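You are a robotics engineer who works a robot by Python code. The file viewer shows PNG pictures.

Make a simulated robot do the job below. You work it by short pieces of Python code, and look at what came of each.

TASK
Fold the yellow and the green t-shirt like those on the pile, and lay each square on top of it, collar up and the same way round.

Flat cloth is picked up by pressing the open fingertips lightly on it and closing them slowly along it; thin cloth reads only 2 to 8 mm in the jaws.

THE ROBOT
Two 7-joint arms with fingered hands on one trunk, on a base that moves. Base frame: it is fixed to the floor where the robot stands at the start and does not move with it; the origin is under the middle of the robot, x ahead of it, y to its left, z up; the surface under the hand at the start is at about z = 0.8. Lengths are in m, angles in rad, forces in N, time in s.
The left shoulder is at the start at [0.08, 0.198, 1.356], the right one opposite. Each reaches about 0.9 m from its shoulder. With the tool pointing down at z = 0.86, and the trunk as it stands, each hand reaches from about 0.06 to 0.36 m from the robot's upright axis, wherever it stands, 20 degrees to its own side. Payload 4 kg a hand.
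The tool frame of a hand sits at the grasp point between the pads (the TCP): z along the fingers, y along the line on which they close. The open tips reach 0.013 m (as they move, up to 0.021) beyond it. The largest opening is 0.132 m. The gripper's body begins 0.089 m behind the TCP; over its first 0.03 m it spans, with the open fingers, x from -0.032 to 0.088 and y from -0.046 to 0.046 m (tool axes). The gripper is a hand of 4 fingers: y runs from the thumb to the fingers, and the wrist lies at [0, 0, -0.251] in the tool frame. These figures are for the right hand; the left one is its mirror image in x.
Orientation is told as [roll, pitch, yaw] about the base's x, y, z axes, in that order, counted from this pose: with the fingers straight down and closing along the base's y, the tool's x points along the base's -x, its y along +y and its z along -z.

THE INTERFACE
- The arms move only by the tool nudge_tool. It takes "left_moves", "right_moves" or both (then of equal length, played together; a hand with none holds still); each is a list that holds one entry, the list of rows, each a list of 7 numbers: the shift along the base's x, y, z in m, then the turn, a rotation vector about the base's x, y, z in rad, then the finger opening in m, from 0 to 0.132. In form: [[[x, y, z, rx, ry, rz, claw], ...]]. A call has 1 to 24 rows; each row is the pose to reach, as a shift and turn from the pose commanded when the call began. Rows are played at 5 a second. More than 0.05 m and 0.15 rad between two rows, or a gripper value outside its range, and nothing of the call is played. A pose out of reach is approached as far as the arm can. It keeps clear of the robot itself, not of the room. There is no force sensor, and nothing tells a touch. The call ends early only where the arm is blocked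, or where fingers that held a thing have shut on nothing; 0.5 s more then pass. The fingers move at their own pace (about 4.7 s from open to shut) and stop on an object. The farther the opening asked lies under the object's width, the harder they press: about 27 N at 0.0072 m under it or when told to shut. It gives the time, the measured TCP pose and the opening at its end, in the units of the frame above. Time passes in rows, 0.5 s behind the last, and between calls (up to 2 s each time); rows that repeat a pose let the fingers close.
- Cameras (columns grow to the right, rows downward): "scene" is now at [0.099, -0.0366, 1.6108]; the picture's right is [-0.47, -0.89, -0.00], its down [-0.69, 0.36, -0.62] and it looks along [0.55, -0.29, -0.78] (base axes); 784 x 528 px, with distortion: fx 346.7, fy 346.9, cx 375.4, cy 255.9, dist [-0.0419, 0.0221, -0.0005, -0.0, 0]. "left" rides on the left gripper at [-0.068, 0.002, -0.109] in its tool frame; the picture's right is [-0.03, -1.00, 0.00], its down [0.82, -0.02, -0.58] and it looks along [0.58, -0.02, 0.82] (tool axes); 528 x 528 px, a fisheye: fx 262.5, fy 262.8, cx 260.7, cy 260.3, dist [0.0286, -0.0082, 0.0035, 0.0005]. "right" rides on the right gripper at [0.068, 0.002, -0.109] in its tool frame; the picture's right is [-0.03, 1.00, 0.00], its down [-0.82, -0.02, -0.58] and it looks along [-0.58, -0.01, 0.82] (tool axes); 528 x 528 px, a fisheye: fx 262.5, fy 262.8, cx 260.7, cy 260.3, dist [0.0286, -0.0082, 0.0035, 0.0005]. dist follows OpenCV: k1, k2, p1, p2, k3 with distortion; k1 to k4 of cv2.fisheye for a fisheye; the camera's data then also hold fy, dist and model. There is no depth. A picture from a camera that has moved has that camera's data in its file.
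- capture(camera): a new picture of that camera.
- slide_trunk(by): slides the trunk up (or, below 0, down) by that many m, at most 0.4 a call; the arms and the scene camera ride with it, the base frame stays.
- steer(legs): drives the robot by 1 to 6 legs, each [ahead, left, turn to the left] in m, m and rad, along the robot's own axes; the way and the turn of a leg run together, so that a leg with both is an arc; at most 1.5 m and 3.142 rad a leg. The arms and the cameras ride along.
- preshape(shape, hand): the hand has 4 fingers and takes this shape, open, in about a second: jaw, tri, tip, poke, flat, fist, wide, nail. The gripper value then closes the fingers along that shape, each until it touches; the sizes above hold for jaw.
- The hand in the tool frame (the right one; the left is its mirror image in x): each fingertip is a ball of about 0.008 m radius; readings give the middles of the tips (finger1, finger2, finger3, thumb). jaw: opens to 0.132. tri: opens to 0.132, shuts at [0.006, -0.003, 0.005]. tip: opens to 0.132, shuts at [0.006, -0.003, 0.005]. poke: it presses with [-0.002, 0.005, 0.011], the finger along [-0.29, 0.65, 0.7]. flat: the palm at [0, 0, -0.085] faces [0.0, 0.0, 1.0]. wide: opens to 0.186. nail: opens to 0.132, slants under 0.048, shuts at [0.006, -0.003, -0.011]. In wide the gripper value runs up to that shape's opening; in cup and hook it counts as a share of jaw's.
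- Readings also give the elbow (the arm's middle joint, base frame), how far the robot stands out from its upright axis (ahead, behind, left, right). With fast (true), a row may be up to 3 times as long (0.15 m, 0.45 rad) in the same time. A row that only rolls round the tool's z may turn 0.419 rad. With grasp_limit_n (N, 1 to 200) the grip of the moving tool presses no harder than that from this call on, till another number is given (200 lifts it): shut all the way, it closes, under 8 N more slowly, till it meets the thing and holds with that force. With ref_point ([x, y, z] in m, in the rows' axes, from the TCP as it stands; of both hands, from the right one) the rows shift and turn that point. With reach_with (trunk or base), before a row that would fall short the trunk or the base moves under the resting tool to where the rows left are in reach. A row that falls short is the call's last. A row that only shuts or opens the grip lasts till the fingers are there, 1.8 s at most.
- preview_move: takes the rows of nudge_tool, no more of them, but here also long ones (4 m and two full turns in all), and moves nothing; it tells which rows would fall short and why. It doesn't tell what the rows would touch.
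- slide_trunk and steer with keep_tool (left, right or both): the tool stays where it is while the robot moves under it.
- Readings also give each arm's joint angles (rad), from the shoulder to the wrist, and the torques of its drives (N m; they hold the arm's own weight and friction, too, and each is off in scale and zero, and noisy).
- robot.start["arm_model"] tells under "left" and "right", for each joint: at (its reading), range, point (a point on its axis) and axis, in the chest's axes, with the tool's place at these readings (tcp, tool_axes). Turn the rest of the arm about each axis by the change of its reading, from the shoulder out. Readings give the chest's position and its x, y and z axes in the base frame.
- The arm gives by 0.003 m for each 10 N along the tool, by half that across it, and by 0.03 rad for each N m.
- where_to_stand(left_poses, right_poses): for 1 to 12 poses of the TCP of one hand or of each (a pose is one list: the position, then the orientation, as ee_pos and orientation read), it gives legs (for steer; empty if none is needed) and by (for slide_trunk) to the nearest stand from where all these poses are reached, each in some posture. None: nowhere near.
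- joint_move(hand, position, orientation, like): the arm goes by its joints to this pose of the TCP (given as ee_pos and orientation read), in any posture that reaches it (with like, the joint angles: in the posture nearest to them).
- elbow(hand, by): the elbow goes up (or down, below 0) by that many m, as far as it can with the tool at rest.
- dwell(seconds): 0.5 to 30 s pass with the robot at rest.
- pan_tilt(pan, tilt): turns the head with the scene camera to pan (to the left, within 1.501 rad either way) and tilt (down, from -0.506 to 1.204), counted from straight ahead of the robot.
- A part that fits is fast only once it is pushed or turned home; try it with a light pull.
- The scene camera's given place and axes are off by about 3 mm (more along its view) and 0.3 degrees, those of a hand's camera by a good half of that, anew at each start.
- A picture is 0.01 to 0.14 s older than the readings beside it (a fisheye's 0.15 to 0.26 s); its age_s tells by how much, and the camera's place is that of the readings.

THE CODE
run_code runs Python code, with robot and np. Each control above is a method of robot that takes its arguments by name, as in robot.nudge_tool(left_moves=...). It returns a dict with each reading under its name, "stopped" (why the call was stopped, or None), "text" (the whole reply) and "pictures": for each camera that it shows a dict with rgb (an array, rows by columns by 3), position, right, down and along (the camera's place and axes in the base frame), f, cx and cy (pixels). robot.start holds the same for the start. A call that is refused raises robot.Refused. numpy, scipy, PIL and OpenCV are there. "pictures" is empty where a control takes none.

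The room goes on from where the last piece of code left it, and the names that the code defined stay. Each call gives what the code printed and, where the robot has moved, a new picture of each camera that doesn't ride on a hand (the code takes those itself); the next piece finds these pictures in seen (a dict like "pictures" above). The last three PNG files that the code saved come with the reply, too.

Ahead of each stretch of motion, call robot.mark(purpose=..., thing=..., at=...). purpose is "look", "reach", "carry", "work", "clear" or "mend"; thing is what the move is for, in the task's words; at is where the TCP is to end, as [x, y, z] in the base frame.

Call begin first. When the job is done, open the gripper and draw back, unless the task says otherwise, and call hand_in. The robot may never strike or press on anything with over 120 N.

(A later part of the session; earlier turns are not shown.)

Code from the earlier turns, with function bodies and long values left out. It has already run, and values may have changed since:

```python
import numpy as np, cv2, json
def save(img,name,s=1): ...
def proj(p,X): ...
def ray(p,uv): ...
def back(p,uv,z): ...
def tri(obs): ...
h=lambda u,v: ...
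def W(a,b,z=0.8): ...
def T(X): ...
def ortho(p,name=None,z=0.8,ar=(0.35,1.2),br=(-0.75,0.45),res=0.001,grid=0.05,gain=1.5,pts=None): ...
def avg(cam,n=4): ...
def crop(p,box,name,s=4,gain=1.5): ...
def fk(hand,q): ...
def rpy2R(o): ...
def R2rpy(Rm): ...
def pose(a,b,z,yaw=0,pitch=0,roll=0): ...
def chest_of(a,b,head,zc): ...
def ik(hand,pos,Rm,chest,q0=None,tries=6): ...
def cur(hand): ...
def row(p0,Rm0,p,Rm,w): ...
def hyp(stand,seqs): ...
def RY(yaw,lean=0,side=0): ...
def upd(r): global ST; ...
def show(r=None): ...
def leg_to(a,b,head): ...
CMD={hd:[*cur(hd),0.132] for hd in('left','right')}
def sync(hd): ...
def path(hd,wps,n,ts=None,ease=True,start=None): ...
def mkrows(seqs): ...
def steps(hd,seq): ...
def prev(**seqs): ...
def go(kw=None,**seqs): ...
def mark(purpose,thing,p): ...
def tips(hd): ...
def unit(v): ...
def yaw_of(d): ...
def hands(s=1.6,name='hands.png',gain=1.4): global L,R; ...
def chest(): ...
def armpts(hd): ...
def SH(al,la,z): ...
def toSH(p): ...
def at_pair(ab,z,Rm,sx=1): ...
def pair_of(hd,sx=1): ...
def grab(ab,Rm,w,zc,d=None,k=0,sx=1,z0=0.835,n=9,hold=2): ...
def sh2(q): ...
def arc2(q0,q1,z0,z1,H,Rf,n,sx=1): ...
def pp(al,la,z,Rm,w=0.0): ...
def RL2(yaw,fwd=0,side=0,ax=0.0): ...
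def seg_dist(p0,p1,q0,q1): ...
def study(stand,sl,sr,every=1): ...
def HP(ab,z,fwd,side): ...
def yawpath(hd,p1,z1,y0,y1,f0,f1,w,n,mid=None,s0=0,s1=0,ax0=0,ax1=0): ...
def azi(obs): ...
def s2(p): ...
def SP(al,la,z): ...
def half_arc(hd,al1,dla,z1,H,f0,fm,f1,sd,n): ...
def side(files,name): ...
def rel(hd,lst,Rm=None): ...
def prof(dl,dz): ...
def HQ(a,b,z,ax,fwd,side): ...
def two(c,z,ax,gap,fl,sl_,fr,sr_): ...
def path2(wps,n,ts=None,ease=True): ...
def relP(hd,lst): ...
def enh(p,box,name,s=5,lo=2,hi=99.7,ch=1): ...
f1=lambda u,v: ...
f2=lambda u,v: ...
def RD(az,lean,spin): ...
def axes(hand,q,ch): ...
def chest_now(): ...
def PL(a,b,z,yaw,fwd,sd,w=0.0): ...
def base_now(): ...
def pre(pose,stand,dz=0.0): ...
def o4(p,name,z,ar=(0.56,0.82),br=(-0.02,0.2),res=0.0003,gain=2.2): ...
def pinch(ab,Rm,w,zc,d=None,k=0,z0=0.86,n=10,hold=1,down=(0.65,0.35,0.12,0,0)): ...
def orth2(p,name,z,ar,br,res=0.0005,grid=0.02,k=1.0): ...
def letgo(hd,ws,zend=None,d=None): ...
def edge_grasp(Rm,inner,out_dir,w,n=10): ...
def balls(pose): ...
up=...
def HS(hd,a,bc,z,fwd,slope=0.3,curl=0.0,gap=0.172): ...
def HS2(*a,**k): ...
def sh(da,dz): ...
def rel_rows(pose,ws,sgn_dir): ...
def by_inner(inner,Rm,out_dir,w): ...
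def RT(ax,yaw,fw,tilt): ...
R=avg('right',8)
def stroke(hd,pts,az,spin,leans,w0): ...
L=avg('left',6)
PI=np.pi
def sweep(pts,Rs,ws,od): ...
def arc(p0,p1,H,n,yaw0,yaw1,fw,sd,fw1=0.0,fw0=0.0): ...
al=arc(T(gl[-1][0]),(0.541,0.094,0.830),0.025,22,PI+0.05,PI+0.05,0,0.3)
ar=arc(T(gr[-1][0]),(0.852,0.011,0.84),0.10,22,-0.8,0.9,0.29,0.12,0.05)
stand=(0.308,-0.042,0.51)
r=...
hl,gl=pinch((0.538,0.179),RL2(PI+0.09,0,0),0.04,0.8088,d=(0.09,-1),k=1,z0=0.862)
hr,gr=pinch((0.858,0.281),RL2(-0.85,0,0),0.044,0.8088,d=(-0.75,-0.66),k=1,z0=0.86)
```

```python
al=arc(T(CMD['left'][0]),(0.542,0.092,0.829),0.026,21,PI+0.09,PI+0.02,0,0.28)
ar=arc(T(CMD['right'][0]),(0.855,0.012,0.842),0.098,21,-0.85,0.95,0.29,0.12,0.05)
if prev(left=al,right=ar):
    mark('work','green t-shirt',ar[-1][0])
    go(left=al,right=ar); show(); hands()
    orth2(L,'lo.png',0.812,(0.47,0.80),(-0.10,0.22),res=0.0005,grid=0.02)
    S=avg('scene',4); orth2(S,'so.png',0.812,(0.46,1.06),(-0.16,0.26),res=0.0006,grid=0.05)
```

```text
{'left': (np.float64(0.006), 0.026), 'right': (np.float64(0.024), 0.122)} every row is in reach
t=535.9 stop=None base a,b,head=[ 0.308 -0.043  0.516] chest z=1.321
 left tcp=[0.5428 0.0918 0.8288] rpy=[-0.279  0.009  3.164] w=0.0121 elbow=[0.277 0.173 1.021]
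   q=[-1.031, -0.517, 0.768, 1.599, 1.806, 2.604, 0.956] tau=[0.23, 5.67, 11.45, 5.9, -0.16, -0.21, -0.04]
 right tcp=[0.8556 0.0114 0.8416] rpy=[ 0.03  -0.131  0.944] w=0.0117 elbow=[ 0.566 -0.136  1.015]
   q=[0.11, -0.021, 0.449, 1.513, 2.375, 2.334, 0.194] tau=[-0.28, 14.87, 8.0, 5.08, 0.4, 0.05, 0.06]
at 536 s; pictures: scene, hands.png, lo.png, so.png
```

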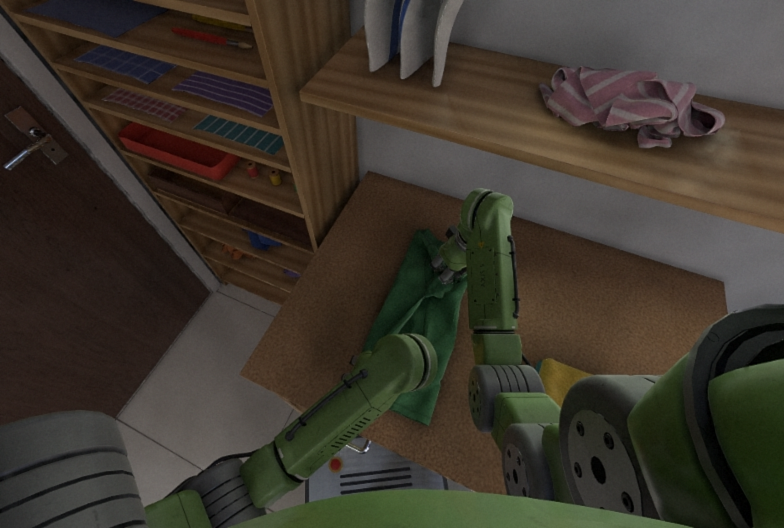

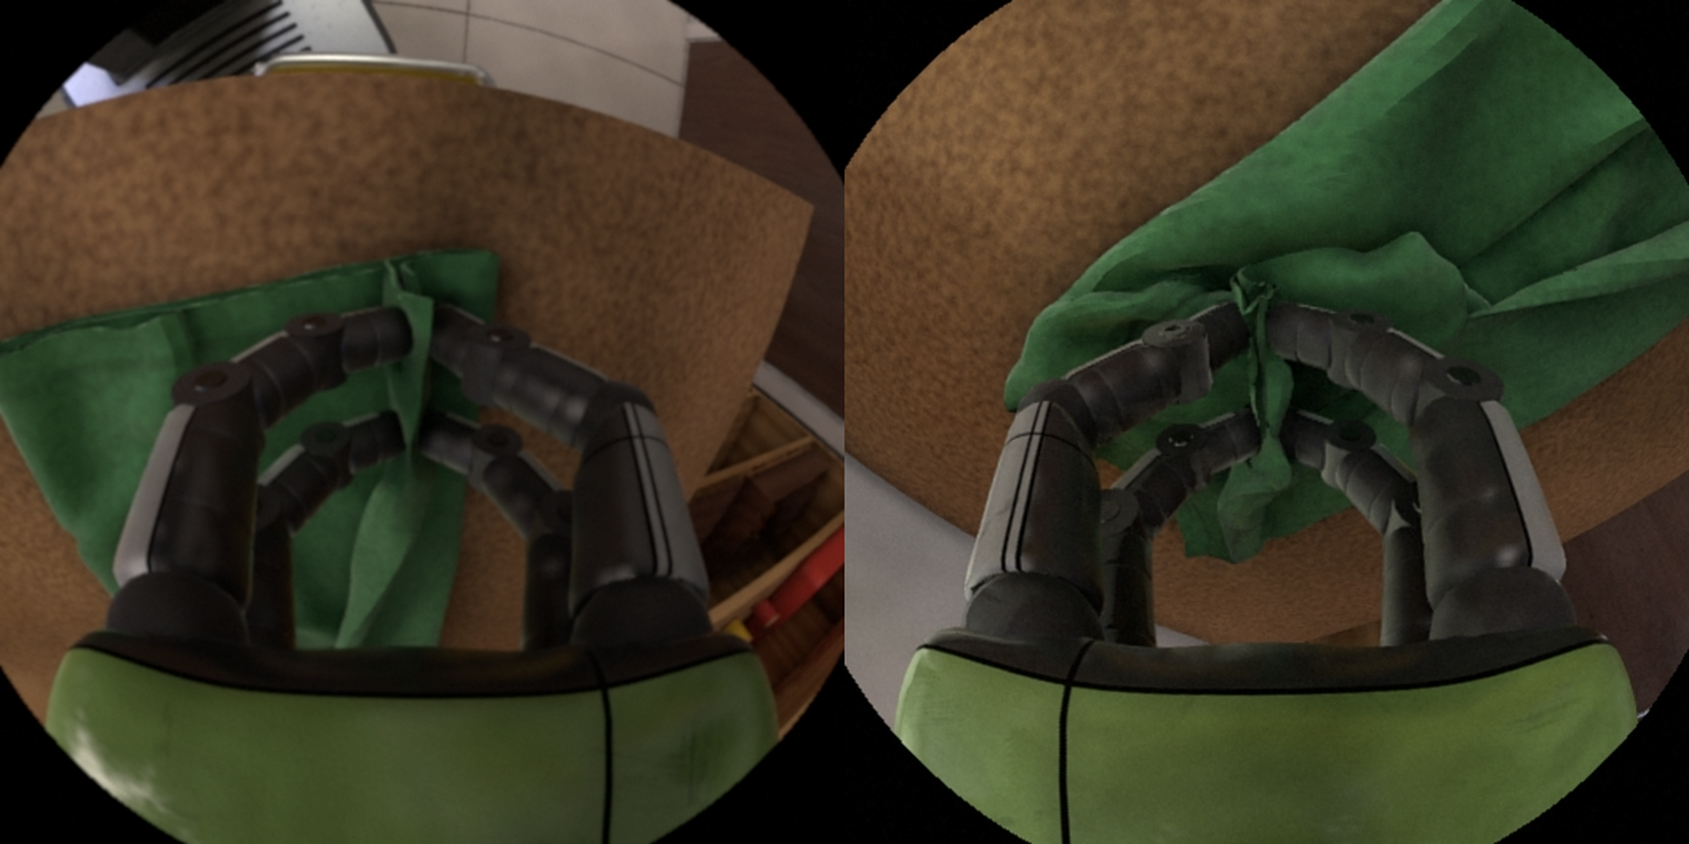

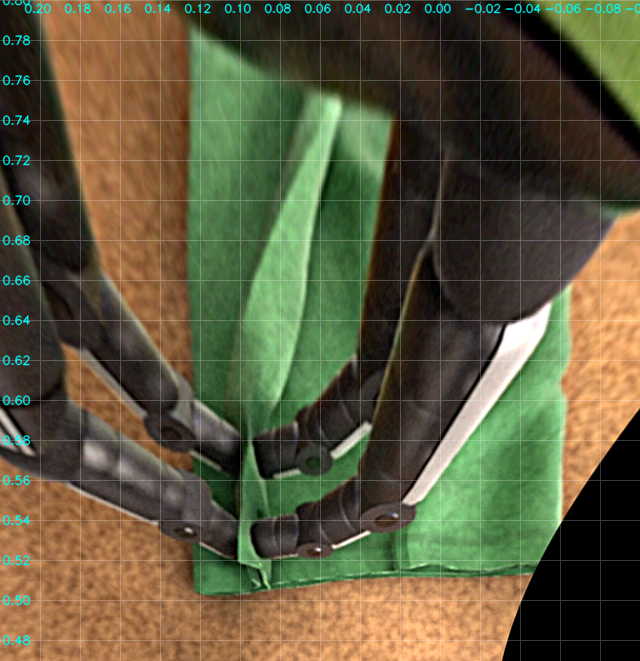

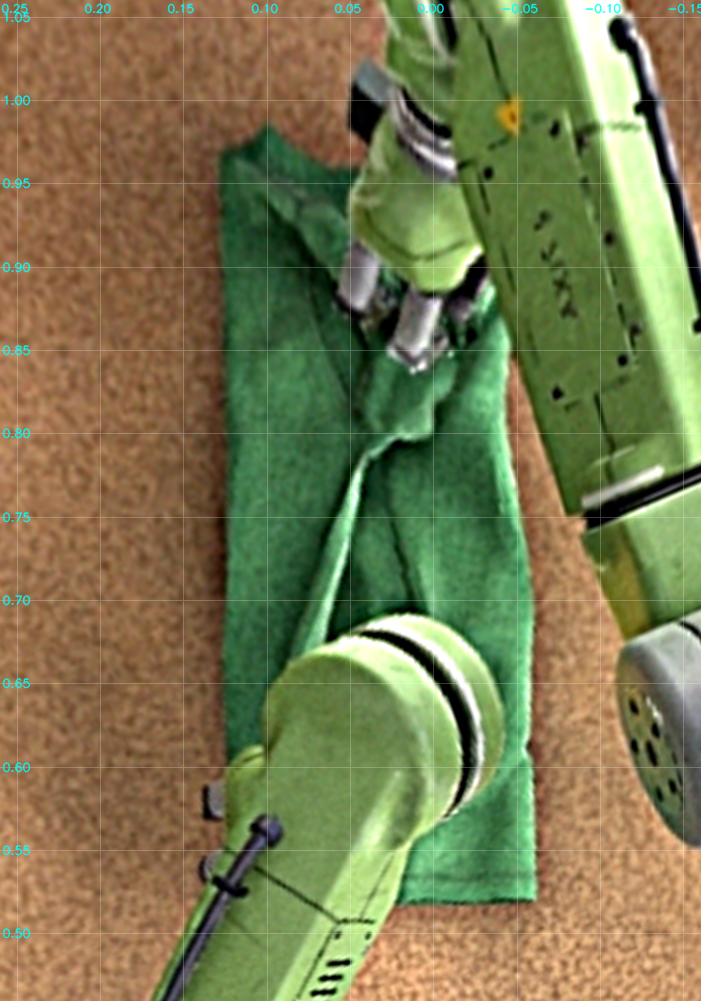

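```python
print(balls(CMD['left']),balls(CMD['right']))
l1=path('left',[PL(0.542,0.092,0.829,PI+0.02,0,0.02)],4)
r1=path('right',[PL(0.853,0.022,0.838,0.95,0.0,0.0)],4)
ws=[0.012,0.02,0.026,0.03,0.03,0.03,0.03,0.03,0.03,0.03,0.03,0.03,0.03,0.03]
db=[0,0,0,0.002,0.007,0.014,0.022,0.030,0.038,0.046,0.054,0.062,0.070,0.076]
zl=[0.8245,0.824,0.8235,0.823,0.8225,0.8225,0.822,0.822,0.822,0.823,0.827,0.838,0.852,0.866]
tl=[0.02,0.08,0.14,0.18]+[0.2]*8+[0.15,0.1]
l2=sweep([(0.543+0.1*d,0.107-d,z) for d,z in zip(db,zl)],[RL2(PI+0.02,0,-t) for t in tl],ws,(0,-1))
od=np.array([0.813,-0.582]); az=np.arctan2(od[1],od[0])
r2=sweep([(0.841+0.75*d*od[0],0.031+0.75*d*od[1],z+0.009-0.004*(z>0.86)) for d,z in zip(db,zl)],[RD(az,1.2*t+0.04,0.95) for t in tl[:-2]+[0.22,0.24]],ws,od)
sl=l1+l2; sr=r1+r2
study((*base_now(),1.321),sl,sr,every=4)
print(balls(sl[3]),balls(sl[4]),balls(sr[3]),balls(sr[4]),balls(sr[12]),T(sr[-1][0]-0.251*sr[-1][1][:,2]))
if prev(left=sl,right=sr):
    mark('work','green t-shirt',sr[-1][0])
    go(left=sl,right=sr); show(); hands()
    orth2(L,'lo.png',0.815,(0.47,0.80),(-0.10,0.22),res=0.0005,grid=0.02)
    orth2(R,'ro.png',0.82,(0.68,1.04),(-0.10,0.22),res=0.0005,grid=0.02)
```

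```text
[[0.56  0.086 0.822]
 [0.524 0.085 0.822]
 [0.56  0.101 0.827]
 [0.524 0.101 0.826]] [[ 0.838  0.003  0.835]
 [ 0.859  0.032  0.84 ]
 [ 0.851 -0.007  0.835]
 [ 0.872  0.022  0.839]]
0 l e=0.000 wrist=[0.54 0.04 1.07] q=[-1.  -0.5  0.7  1.6  1.9  2.6  0.9] | r e=0.000 wrist=[ 0.84 -0.01  1.09] q=[0.1 0.  0.4 1.5 2.3 2.3 0.2] gap 0.170
4 l e=0.000 wrist=[0.54 0.1  1.08] q=[-0.8 -0.5  0.7  1.8  2.2  2.4  0.9] | r e=0.000 wrist=[0.84 0.03 1.09] q=[0.  0.  0.5 1.4 2.2 2.4 0.2] gap 0.202
8 l e=0.000 wrist=[0.54 0.13 1.08] q=[-0.7 -0.5  0.6  1.8  2.4  2.4  0.9] | r e=0.000 wrist=[0.81 0.06 1.08] q=[-0.1 -0.   0.4  1.5  2.1  2.3  0.3] gap 0.200
12 l e=0.000 wrist=[0.55 0.1  1.08] q=[-0.8 -0.5  0.6  1.8  2.5  2.4  1. ] | r e=0.000 wrist=[0.82 0.04 1.08] q=[-0.   0.   0.4  1.4  2.1  2.2  0.3] gap 0.183
16 l e=0.000 wrist=[0.55 0.05 1.11] q=[-0.9 -0.4  0.7  1.8  2.3  2.5  1.1] | r e=0.000 wrist=[0.84 0.03 1.11] q=[0.  0.  0.5 1.4 2.  2.3 0.2] gap 0.150
[[0.56  0.084 0.824]
 [0.524 0.084 0.824]
 [0.56  0.1   0.824]
 [0.524 0.1   0.824]] [[0.562 0.079 0.825]
 [0.526 0.079 0.825]
 [0.561 0.107 0.824]
 [0.525 0.107 0.825]] [[0.836 0.012 0.833]
 [0.857 0.041 0.833]
 [0.849 0.003 0.833]
 [0.87  0.032 0.833]] [[0.831 0.016 0.834]
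 [0.851 0.046 0.833]
 [0.853 0.    0.835]
 [0.874 0.029 0.835]] [[ 0.854 -0.     0.831]
 [ 0.875  0.029  0.831]
 [ 0.89  -0.026  0.844]
 [ 0.911  0.003  0.844]] [0.83799374 0.03316621 1.12076172]
{'left': (np.float64(0.015), 0.078), 'right': (np.float64(0.016), 0.072)} every row is in reach
t=540.2 stop=None base a,b,head=[ 0.308 -0.043  0.516] chest z=1.321
 left tcp=[0.5515 0.0086 0.8732] rpy=[1.030e-01 2.000e-03 3.164e+00] w=0.0307 elbow=[0.291 0.165 1.019]
   q=[-0.983, -0.449, 0.74, 1.745, 2.155, 2.621, 1.023] tau=[1.05, 6.48, 11.07, 5.56, 0.23, -0.1, 0.02]
 right tcp=[ 0.9051 -0.0138  0.8834] rpy=[-0.328 -0.002  0.951] w=0.0293 elbow=[ 0.583 -0.113  1.029]
   q=[-0.009, 0.028, 0.525, 1.445, 1.972, 2.33, 0.173] tau=[0.31, 16.58, 8.47, 4.76, -0.18, -0.15, 0.05]
at 540 s; pictures: scene, hands.png, lo.png, ro.png
```

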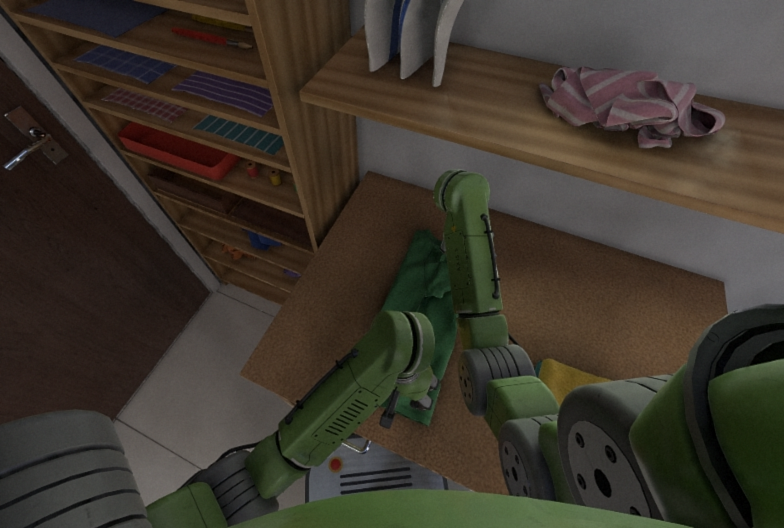

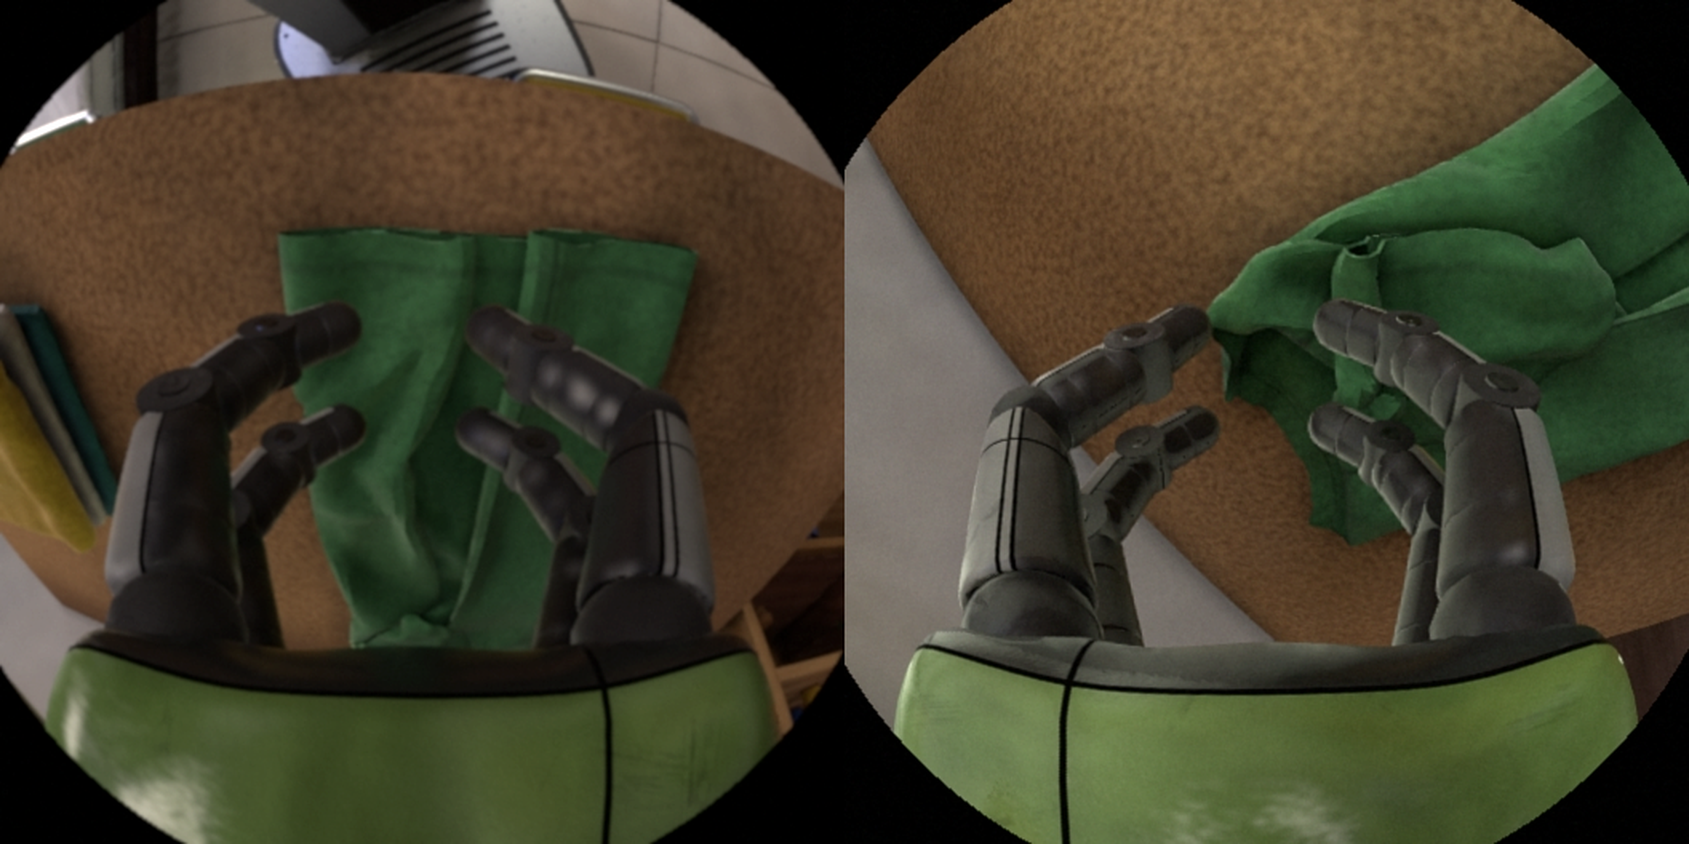

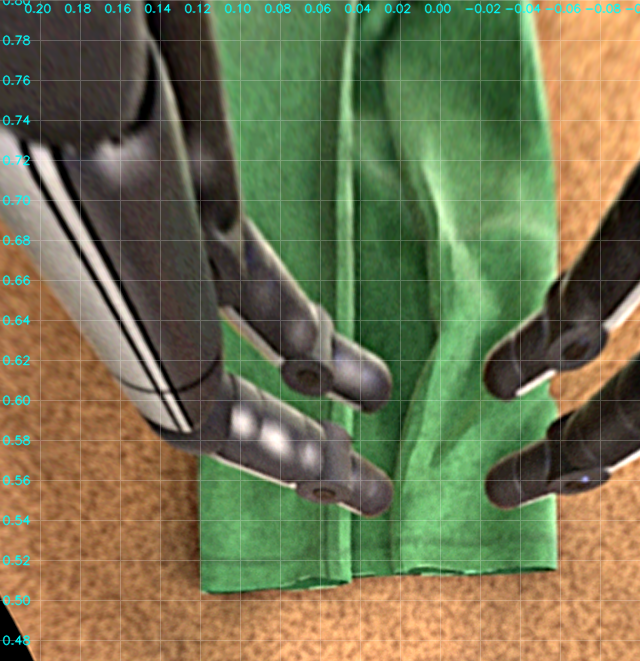

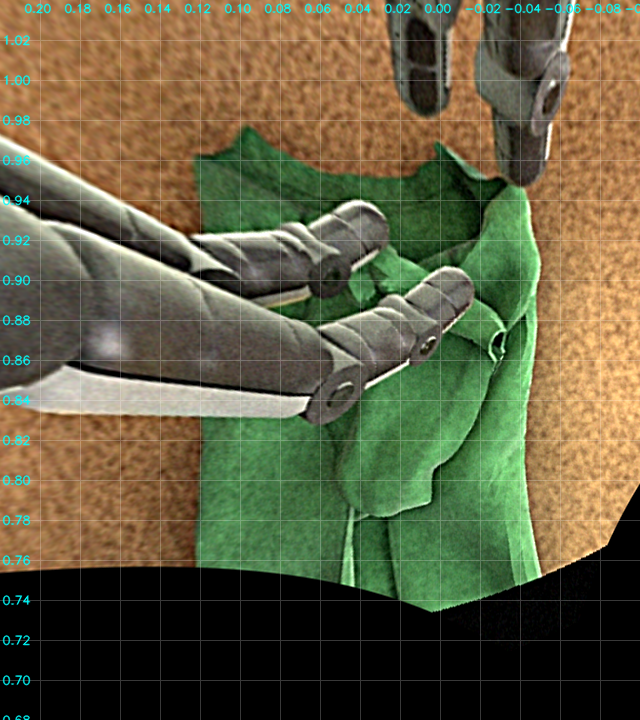

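```python
def halfarc(p0,p1,H,n,yaw,sd0,sd1,fwm,fw1):
    out=[]
    for i in range(1,n+1):
        s=i/n; s=0.6*s+0.4*(0.5-0.5*np.cos(PI*s)); f=PI*s; c=0.5-0.5*np.cos(f)
        p=np.array(p0)+(np.array(p1)-p0)*c+[0,0,H*np.sin(f)]
        fw=np.interp(s,[0,0.17,0.45,1],[0,fwm,fwm,fw1]); sd=np.interp(s,[0,0.5,1],[sd0,sd1,sd1])
        out.append(PL(p[0],p[1],p[2],yaw,fw,sd))
    return out
hl,gl=pinch((0.945,0.098),RL2(PI/2,0,-0.06),0.046,0.8105,d=(-1,0),k=1,z0=0.868)
hr,gr=pinch((0.938,-0.022),RL2(PI/2,0,0.06),0.046,0.8105,d=(-1,0),k=1,z0=0.868)
al=halfarc(T(gl[-1][0]),(0.560,0.094,0.848),0.135,24,PI/2,-0.06,-0.2,0.32,0.1)
ar=halfarc(T(gr[-1][0]),(0.568,-0.028,0.848),0.135,24,PI/2,0.06,0.2,0.32,0.1)
for st in[(0.30,-0.035,0.05,1.33),(0.30,-0.035,0.05,1.37)]:
    print(st); study(st,[hl,gl[-1]]+al[1::3]+[al[-1]],[hr,gr[-1]]+ar[1::3]+[ar[-1]])
```

```text
(0.3, -0.035, 0.05, 1.33)
0 l e=0.000 wrist=[0.94 0.11 1.13] q=[-0.1  0.7  0.2  0.7  2.5  2.  -0.6] | r e=0.000 wrist=[ 0.94 -0.04  1.13] q=[-0.3  0.8  0.1  0.7  2.5  2.  -0.3] gap 0.127
1 l e=0.000 wrist=[0.92 0.11 1.07] q=[-0.1  0.7  0.2  0.7  2.6  1.9 -0.5] | r e=0.000 wrist=[ 0.92 -0.04  1.07] q=[-0.3  0.7  0.1  0.7  2.6  1.8 -0.2] gap 0.127
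2 l e=0.000 wrist=[0.89 0.12 1.09] q=[-0.1  0.5  0.3  0.9  2.6  1.9 -0.5] | r e=0.000 wrist=[ 0.89 -0.04  1.09] q=[-0.3  0.5  0.2  1.   2.6  1.9 -0.3] gap 0.128
3 l e=0.000 wrist=[0.82 0.12 1.12] q=[-0.1  0.2  0.4  1.3  2.6  2.  -0.5] | r e=0.000 wrist=[ 0.82 -0.05  1.12] q=[-0.3  0.3  0.3  1.4  2.5  2.  -0.3] gap 0.131
4 l e=0.000 wrist=[0.77 0.13 1.17] q=[-0.1 -0.   0.6  1.5  2.5  2.2 -0.7] | r e=0.000 wrist=[ 0.77 -0.06  1.17] q=[-0.4  0.1  0.5  1.5  2.4  2.2 -0.4] gap 0.135
5 l e=0.000 wrist=[0.69 0.14 1.2 ] q=[-0.1 -0.3  0.8  1.8  2.4  2.4 -0.8] | r e=0.000 wrist=[ 0.69 -0.07  1.2 ] q=[-0.4 -0.2  0.7  1.8  2.2  2.4 -0.4] gap 0.139
6 l e=0.000 wrist=[0.62 0.14 1.2 ] q=[-0.1 -0.6  0.9  1.9  2.3  2.6 -0.9] | r e=0.000 wrist=[ 0.62 -0.08  1.2 ] q=[-0.5 -0.4  0.8  1.9  2.1  2.6 -0.4] gap 0.141
7 l e=0.000 wrist=[0.56 0.14 1.18] q=[-0.2 -0.8  0.8  2.1  2.3  2.5 -0.8] | r e=0.000 wrist=[ 0.57 -0.08  1.18] q=[-0.6 -0.5  0.7  2.1  2.2  2.5 -0.3] gap 0.142
8 l e=0.000 wrist=[0.54 0.14 1.14] q=[-0.2 -0.8  0.6  2.2  2.5  2.3 -0.7] | r e=0.000 wrist=[ 0.54 -0.08  1.14] q=[-0.7 -0.6  0.5  2.2  2.3  2.4 -0.1] gap 0.142
9 l e=0.000 wrist=[0.53 0.14 1.1 ] q=[-0.2 -0.8  0.5  2.2  2.6  2.2 -0.6] | r e=0.000 wrist=[ 0.54 -0.08  1.1 ] q=[-0.7 -0.6  0.4  2.1  2.4  2.2  0. ] gap 0.142
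10 l e=0.000 wrist=[0.54 0.14 1.09] q=[-0.2 -0.8  0.5  2.2  2.6  2.1 -0.6] | r e=0.000 wrist=[ 0.54 -0.08  1.09] q=[-0.7 -0.6  0.4  2.1  2.5  2.1  0. ] gap 0.142
(0.3, -0.035, 0.05, 1.37)
0 l e=0.000 wrist=[0.94 0.11 1.13] q=[-0.1  0.8  0.1  0.6  2.6  1.8 -0.5] | r e=0.000 wrist=[ 0.94 -0.04  1.13] q=[-0.3  0.9  0.   0.6  2.6  1.8 -0.2] gap 0.127
1 l e=0.000 wrist=[0.92 0.11 1.07] q=[-0.1  0.8  0.   0.6  2.7  1.6 -0.4] | r e=0.000 wrist=[ 0.92 -0.04  1.07] q=[-0.3  0.8 -0.1  0.6  2.7  1.6 -0.1] gap 0.127
2 l e=0.000 wrist=[0.89 0.12 1.09] q=[-0.1  0.5  0.2  0.9  2.7  1.8 -0.5] | r e=0.000 wrist=[ 0.89 -0.04  1.09] q=[-0.3  0.6  0.1  0.9  2.6  1.8 -0.2] gap 0.128
3 l e=0.000 wrist=[0.82 0.12 1.12] q=[-0.1  0.2  0.3  1.3  2.6  1.8 -0.5] | r e=0.000 wrist=[ 0.82 -0.05  1.12] q=[-0.3  0.3  0.2  1.3  2.6  1.8 -0.2] gap 0.131
4 l e=0.000 wrist=[0.77 0.13 1.17] q=[-0.1  0.   0.5  1.5  2.6  2.1 -0.6] | r e=0.000 wrist=[ 0.77 -0.06  1.17] q=[-0.4  0.1  0.4  1.5  2.5  2.  -0.3] gap 0.135
5 l e=0.000 wrist=[0.69 0.14 1.2 ] q=[-0.1 -0.3  0.6  1.8  2.5  2.3 -0.7] | r e=0.000 wrist=[ 0.69 -0.07  1.2 ] q=[-0.4 -0.2  0.5  1.8  2.4  2.2 -0.3] gap 0.139
6 l e=0.000 wrist=[0.62 0.14 1.2 ] q=[-0.1 -0.5  0.7  2.   2.4  2.4 -0.7] | r e=0.000 wrist=[ 0.62 -0.08  1.2 ] q=[-0.5 -0.4  0.6  2.   2.3  2.4 -0.3] gap 0.141
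7 l e=0.000 wrist=[0.56 0.14 1.18] q=[-0.2 -0.7  0.6  2.2  2.5  2.3 -0.7] | r e=0.000 wrist=[ 0.57 -0.08  1.18] q=[-0.6 -0.5  0.5  2.1  2.3  2.3 -0.1] gap 0.142
8 l e=0.000 wrist=[0.54 0.14 1.14] q=[-0.2 -0.8  0.5  2.2  2.6  2.1 -0.6] | r e=0.000 wrist=[ 0.54 -0.08  1.14] q=[-0.7 -0.5  0.4  2.1  2.4  2.1  0. ] gap 0.142
9 l e=0.000 wrist=[0.53 0.14 1.1 ] q=[-0.2 -0.7  0.4  2.1  2.7  2.  -0.5] | r e=0.000 wrist=[ 0.54 -0.08  1.1 ] q=[-0.7 -0.5  0.3  2.1  2.5  2.   0.1] gap 0.142
10 l e=0.000 wrist=[0.54 0.14 1.09] q=[-0.2 -0.7  0.4  2.1  2.7  2.  -0.5] | r e=0.000 wrist=[ 0.54 -0.08  1.09] q=[-0.7 -0.5  0.3  2.1  2.6  2.   0.1] gap 0.142
at 540 s; pictures: none, as the robot has not moved
```

```python
stand=(0.30,-0.035,0.05)
hl=PL(0.935,0.098,0.864,PI/2,0.06,-0.06,0.046); hr=PL(0.928,-0.024,0.866,PI/2,0.06,0.06,0.046)
mark('reach','green t-shirt',hl[0])
r=upd(robot.steer(legs=[leg_to(*stand)],keep_tool='both')); print(r['stopped']); sync('left'); sync('right')
if r['stopped'] is None:
    sl=path('left',[PL(0.66,0.085,0.882,2.6,0.12,-0.12,0.036),PL(0.83,0.104,0.876,1.85,0.16,-0.1,0.044),hl],17)
    sr=path('right',[PL(0.912,-0.026,0.876,1.35,0.15,0.06,0.04),hr],17,ts=[1,2.2])
    study((*base_now(),1.33),sl,sr,every=2)
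    if prev(left=sl,right=sr):
        go(left=sl,right=sr)
show(); hands()
orth2(L,'lo.png',0.812,(0.80,1.02),(-0.10,0.18),res=0.0004,grid=0.02)
orth2(R,'ro.png',0.812,(0.80,1.02),(-0.10,0.18),res=0.0004,grid=0.02)
```

```text
None
0 l e=0.000 wrist=[0.56 0.04 1.12] q=[-0.6 -0.6  0.6  2.   2.2  2.5  1.1] | r e=0.000 wrist=[0.84 0.03 1.12] q=[-0.5  0.4  0.3  1.1  2.2  2.1  0.4] gap 0.149
2 l e=0.000 wrist=[0.58 0.07 1.13] q=[-0.5 -0.7  0.7  2.   2.2  2.5  0.9] | r e=0.000 wrist=[0.85 0.01 1.12] q=[-0.4  0.4  0.3  1.1  2.2  2.1  0.3] gap 0.171
4 l e=0.000 wrist=[0.61 0.1  1.13] q=[-0.3 -0.6  0.7  1.9  2.3  2.4  0.6] | r e=0.000 wrist=[ 0.85 -0.01  1.12] q=[-0.4  0.4  0.3  1.1  2.3  2.   0.1] gap 0.198
6 l e=0.000 wrist=[0.65 0.12 1.13] q=[-0.2 -0.5  0.8  1.8  2.3  2.4  0.3] | r e=0.000 wrist=[ 0.87 -0.03  1.12] q=[-0.3  0.4  0.3  1.1  2.4  2.  -0. ] gap 0.215
8 l e=0.000 wrist=[0.7  0.12 1.13] q=[-0.2 -0.4  0.8  1.6  2.4  2.4 -0. ] | r e=0.000 wrist=[ 0.88 -0.04  1.12] q=[-0.3  0.5  0.3  1.   2.5  2.  -0.1] gap 0.213
10 l e=0.000 wrist=[0.76 0.13 1.13] q=[-0.2 -0.2  0.7  1.4  2.4  2.3 -0.3] | r e=0.000 wrist=[ 0.89 -0.04  1.12] q=[-0.3  0.5  0.3  1.   2.5  2.  -0.2] gap 0.186
12 l e=0.000 wrist=[0.82 0.13 1.12] q=[-0.1  0.1  0.6  1.2  2.5  2.2 -0.4] | r e=0.000 wrist=[ 0.9  -0.04  1.12] q=[-0.3  0.6  0.3  0.9  2.5  2.  -0.2] gap 0.156
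14 l e=0.000 wrist=[0.88 0.12 1.12] q=[-0.1  0.3  0.5  1.   2.5  2.1 -0.5] | r e=0.000 wrist=[ 0.91 -0.04  1.12] q=[-0.3  0.6  0.2  0.9  2.5  2.  -0.3] gap 0.136
16 l e=0.000 wrist=[0.92 0.11 1.11] q=[-0.1  0.6  0.4  0.8  2.5  2.  -0.5] | r e=0.000 wrist=[ 0.91 -0.04  1.12] q=[-0.3  0.6  0.2  0.9  2.5  2.  -0.3] gap 0.128
{'left': (np.float64(0.03), 0.131), 'right': (np.float64(0.003), 0.074)} every row is in reach
t=549.0 stop=None base a,b,head=[ 0.302 -0.033  0.048] chest z=1.321
 left tcp=[0.9343 0.0973 0.8639] rpy=[-0.061  0.059  1.572] w=0.0450 elbow=[0.61  0.143 1.108]
   q=[-0.152, 0.501, 0.464, 0.75, 2.52, 2.021, -0.562] tau=[0.68, 17.84, 14.98, 5.86, 0.08, -0.05, -0.03]
 right tcp=[ 0.9283 -0.0238  0.8656] rpy=[-0.059 -0.063  1.576] w=0.0445 elbow=[ 0.621 -0.144  1.099]
   q=[-0.297, 0.588, 0.278, 0.885, 2.489, 2.054, -0.342] tau=[0.94, 24.28, 9.56, 5.24, 0.1, 0.2, -0.01]
at 549 s; pictures: scene, hands.png, lo.png, ro.png
```

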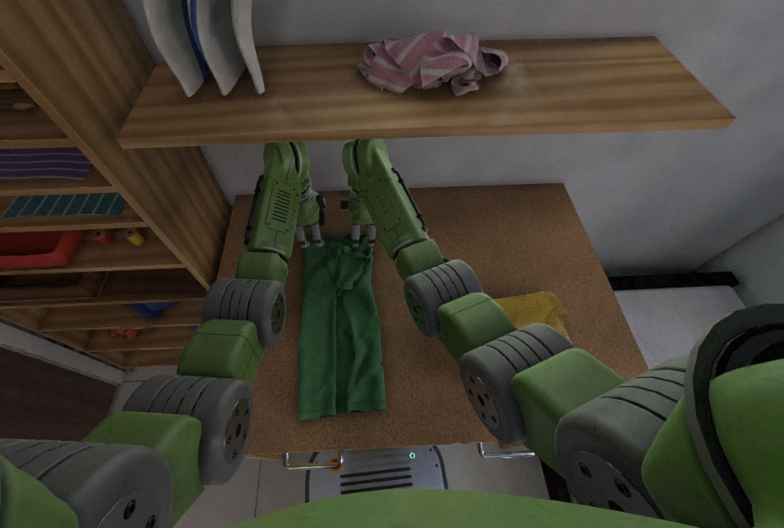

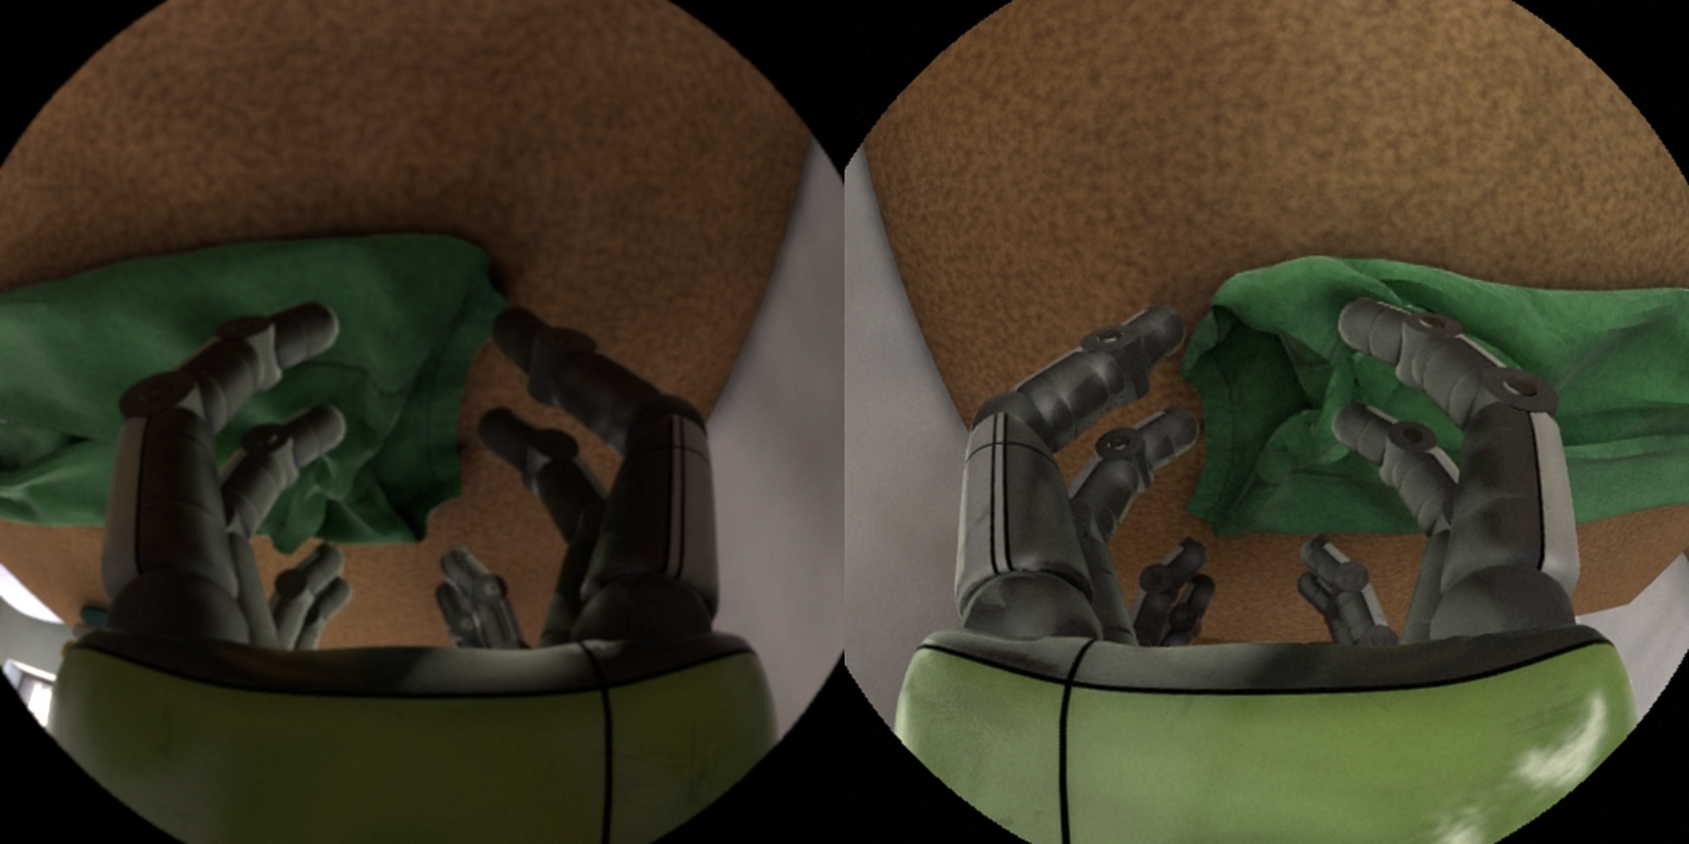

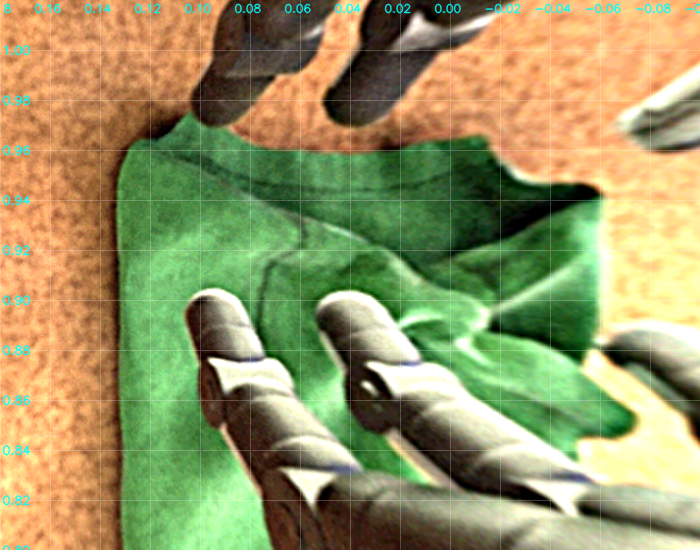

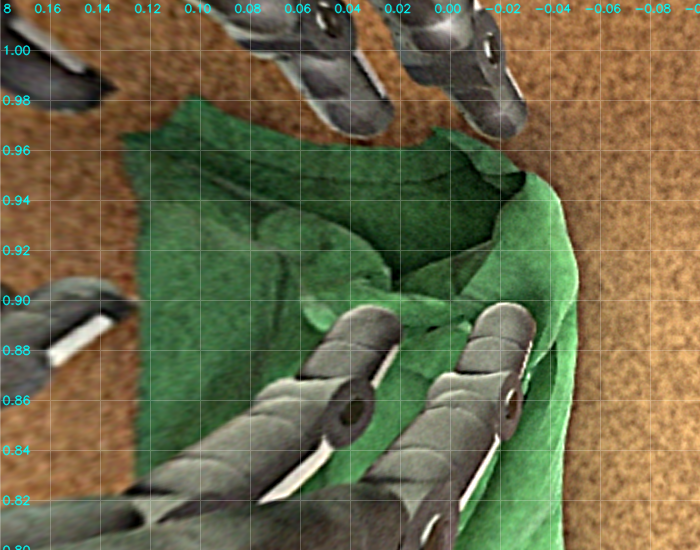

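```python
S=avg('scene',4); orth2(S,'so.png',0.812,(0.46,1.02),(-0.12,0.2),res=0.0006,grid=0.05)
gl=edge_grasp(RL2(PI/2,-0.03,-0.05),(0.913,0.099,0.8112),(1,0),0.05)
gr=edge_grasp(RL2(PI/2-0.28,-0.06,0.03),(0.907,0.0005,0.8130),(1,0),0.05)
print(balls(gl[0]),balls(gr[0]),T(gl[-1][0]),T(gr[-1][0]))
sl=path('left',[up(gl[0],0.022),gl[0]],6,ts=[1,2])+gl+[gl[-1]]
sr=path('right',[up(gr[0],0.026),gr[0]],6,ts=[1,2])+gr+[gr[-1]]
study((*base_now(),1.321),sl,sr,every=4)
print(prev(left=sl,right=sr))
```

```text
[[0.913 0.081 0.812]
 [0.913 0.117 0.81 ]
 [0.979 0.081 0.81 ]
 [0.979 0.117 0.808]] [[ 0.902 -0.017  0.813]
 [ 0.912  0.018  0.813]
 [ 0.965 -0.035  0.808]
 [ 0.975 -0.     0.809]] [0.92314542 0.09924236 0.81589167] [ 0.91689055 -0.00240355  0.81732971]
0 l e=0.000 wrist=[0.93 0.11 1.11] q=[-0.1  0.6  0.4  0.7  2.6  2.  -0.5] | r e=0.000 wrist=[ 0.92 -0.03  1.11] q=[-0.3  0.7  0.2  0.8  2.5  2.  -0.2] gap 0.123
4 l e=0.000 wrist=[0.95 0.11 1.07] q=[-0.1  0.9  0.1  0.5  2.7  1.7 -0.4] | r e=0.003 wrist=[ 0.95 -0.02  1.07] q=[-0.3  1.2 -0.2  0.3  2.7  1.6  0.1] gap 0.112
8 l e=0.000 wrist=[0.95 0.11 1.07] q=[-0.1  0.8  0.1  0.5  2.6  1.8 -0.5] | r e=0.002 wrist=[ 0.95 -0.02  1.07] q=[-0.3  1.2 -0.2  0.3  2.7  1.6  0.2] gap 0.111
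12 l e=0.000 wrist=[0.94 0.11 1.07] q=[-0.1  0.7  0.2  0.6  2.6  1.8 -0.5] | r e=0.000 wrist=[ 0.94 -0.01  1.07] q=[-0.3  1.3 -0.3  0.1  2.8  1.4  0.2] gap 0.108
16 l e=0.000 wrist=[0.93 0.11 1.07] q=[-0.1  0.7  0.3  0.6  2.6  1.9 -0.5] | r e=0.000 wrist=[ 0.93 -0.01  1.07] q=[-0.3  1.4 -0.4  0.1  2.8  1.3  0.3] gap 0.106
{'left': (np.float64(0.011), 0.038), 'right': (np.float64(0.012), 0.128)} right hand would fall short: row 6, 7 (row 6: the arm is stretched; short by 0.007 m and 0.0 rad; another posture of the arm reaches the last pose; with reach_with the robot looks for a place from which the rows are in reach)
False
at 549 s; pictures: scene, so.png
```

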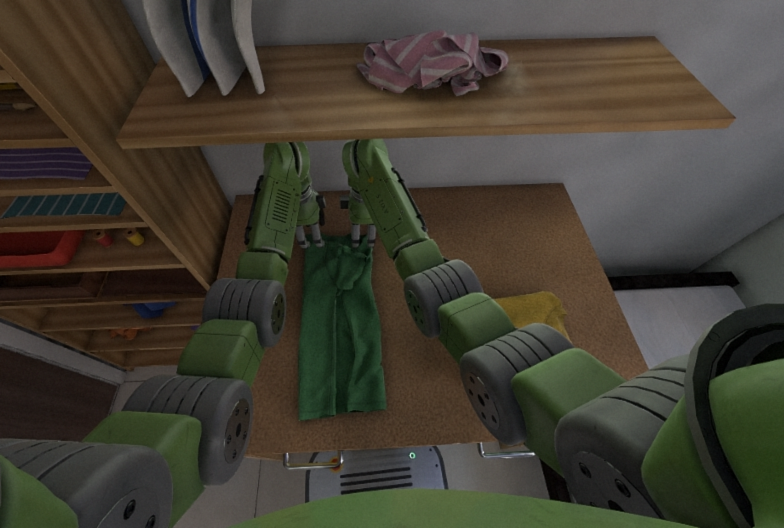

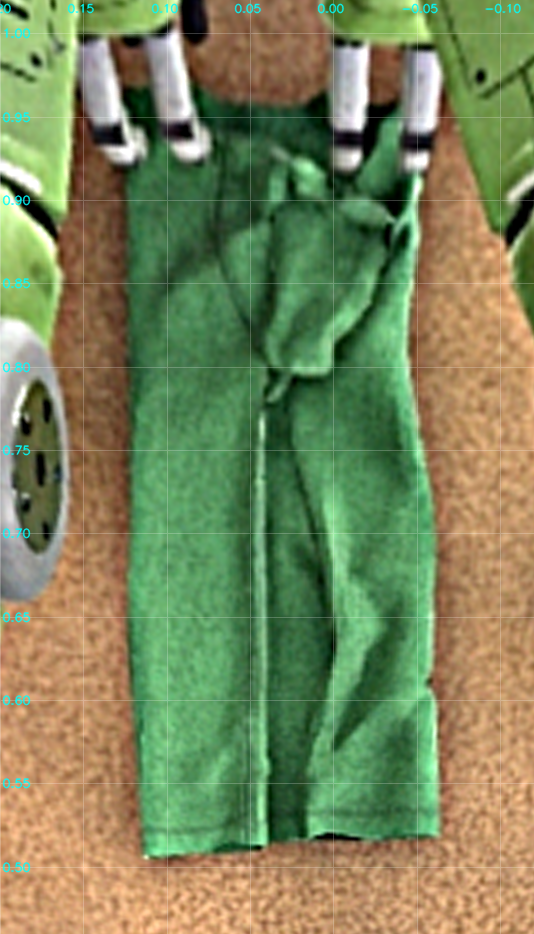

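```python
gl=edge_grasp(RL2(PI/2,-0.03,-0.075),(0.913,0.100,0.8116),(1,0),0.05)
gr=edge_grasp(RL2(PI/2-0.24,-0.02,0.09),(0.905,-0.005,0.8125),(1,0),0.05)
print(balls(gl[0]),balls(gr[0]),T(gl[-1][0]),T(gr[-1][0]))
sl=path('left',[up(gl[0],0.022),gl[0]],6,ts=[1,2])+gl+[gl[-1]]
sr=path('right',[up(gr[0],0.026),gr[0]],6,ts=[1,2])+gr+[gr[-1]]
study((*base_now(),1.321),sl,sr,every=4)
if prev(left=sl,right=sr):
    mark('reach','green t-shirt',sr[-1][0])
    go(left=sl,right=sr); show(); hands()
```

```text
[[0.913 0.082 0.813]
 [0.913 0.118 0.81 ]
 [0.979 0.082 0.811]
 [0.979 0.118 0.808]] [[ 0.901 -0.022  0.811]
 [ 0.909  0.012  0.814]
 [ 0.965 -0.038  0.808]
 [ 0.973 -0.003  0.811]] [0.92314534 0.10036335 0.81628402] [ 0.91480916 -0.00780803  0.81707114]
0 l e=0.000 wrist=[0.93 0.11 1.11] q=[-0.1  0.6  0.4  0.7  2.6  2.  -0.5] | r e=0.000 wrist=[ 0.92 -0.04  1.11] q=[-0.3  0.7  0.2  0.8  2.5  2.  -0.3] gap 0.126
4 l e=0.000 wrist=[0.95 0.12 1.07] q=[-0.1  0.9  0.1  0.5  2.7  1.8 -0.5] | r e=0.000 wrist=[ 0.94 -0.04  1.07] q=[-0.3  0.9  0.   0.6  2.7  1.8  0. ] gap 0.122
8 l e=0.000 wrist=[0.95 0.12 1.07] q=[-0.1  0.8  0.1  0.5  2.7  1.8 -0.5] | r e=0.000 wrist=[ 0.94 -0.03  1.07] q=[-0.3  0.9  0.   0.6  2.7  1.8  0. ] gap 0.121
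12 l e=0.000 wrist=[0.94 0.12 1.07] q=[-0.1  0.7  0.2  0.6  2.6  1.8 -0.5] | r e=0.000 wrist=[ 0.93 -0.03  1.07] q=[-0.3  0.8  0.1  0.7  2.7  1.8  0. ] gap 0.119
16 l e=0.000 wrist=[0.93 0.12 1.07] q=[-0.1  0.7  0.3  0.6  2.6  1.9 -0.5] | r e=0.000 wrist=[ 0.92 -0.03  1.07] q=[-0.3  0.7  0.1  0.7  2.6  1.9 -0. ] gap 0.117
{'left': (np.float64(0.011), 0.038), 'right': (np.float64(0.011), 0.107)} every row is in reach
t=553.0 stop=None base a,b,head=[ 0.302 -0.033  0.048] chest z=1.321
 left tcp=[0.924  0.0998 0.8169] rpy=[0.024 0.072 1.57 ] w=0.0137 elbow=[0.623 0.144 1.111]
   q=[-0.14, 0.618, 0.304, 0.63, 2.601, 1.906, -0.527] tau=[0.4, 16.95, 12.78, 4.47, 0.13, 0.23, -0.08]
 right tcp=[ 0.9156 -0.0073  0.8175] rpy=[ 0.042 -0.082  1.335] w=0.0137 elbow=[ 0.631 -0.137  1.105]
   q=[-0.309, 0.709, 0.112, 0.752, 2.625, 1.894, -0.014] tau=[-0.01, 23.49, 8.35, 4.12, 0.36, 0.52, 0.03]
at 553 s; pictures: scene, hands.png
```

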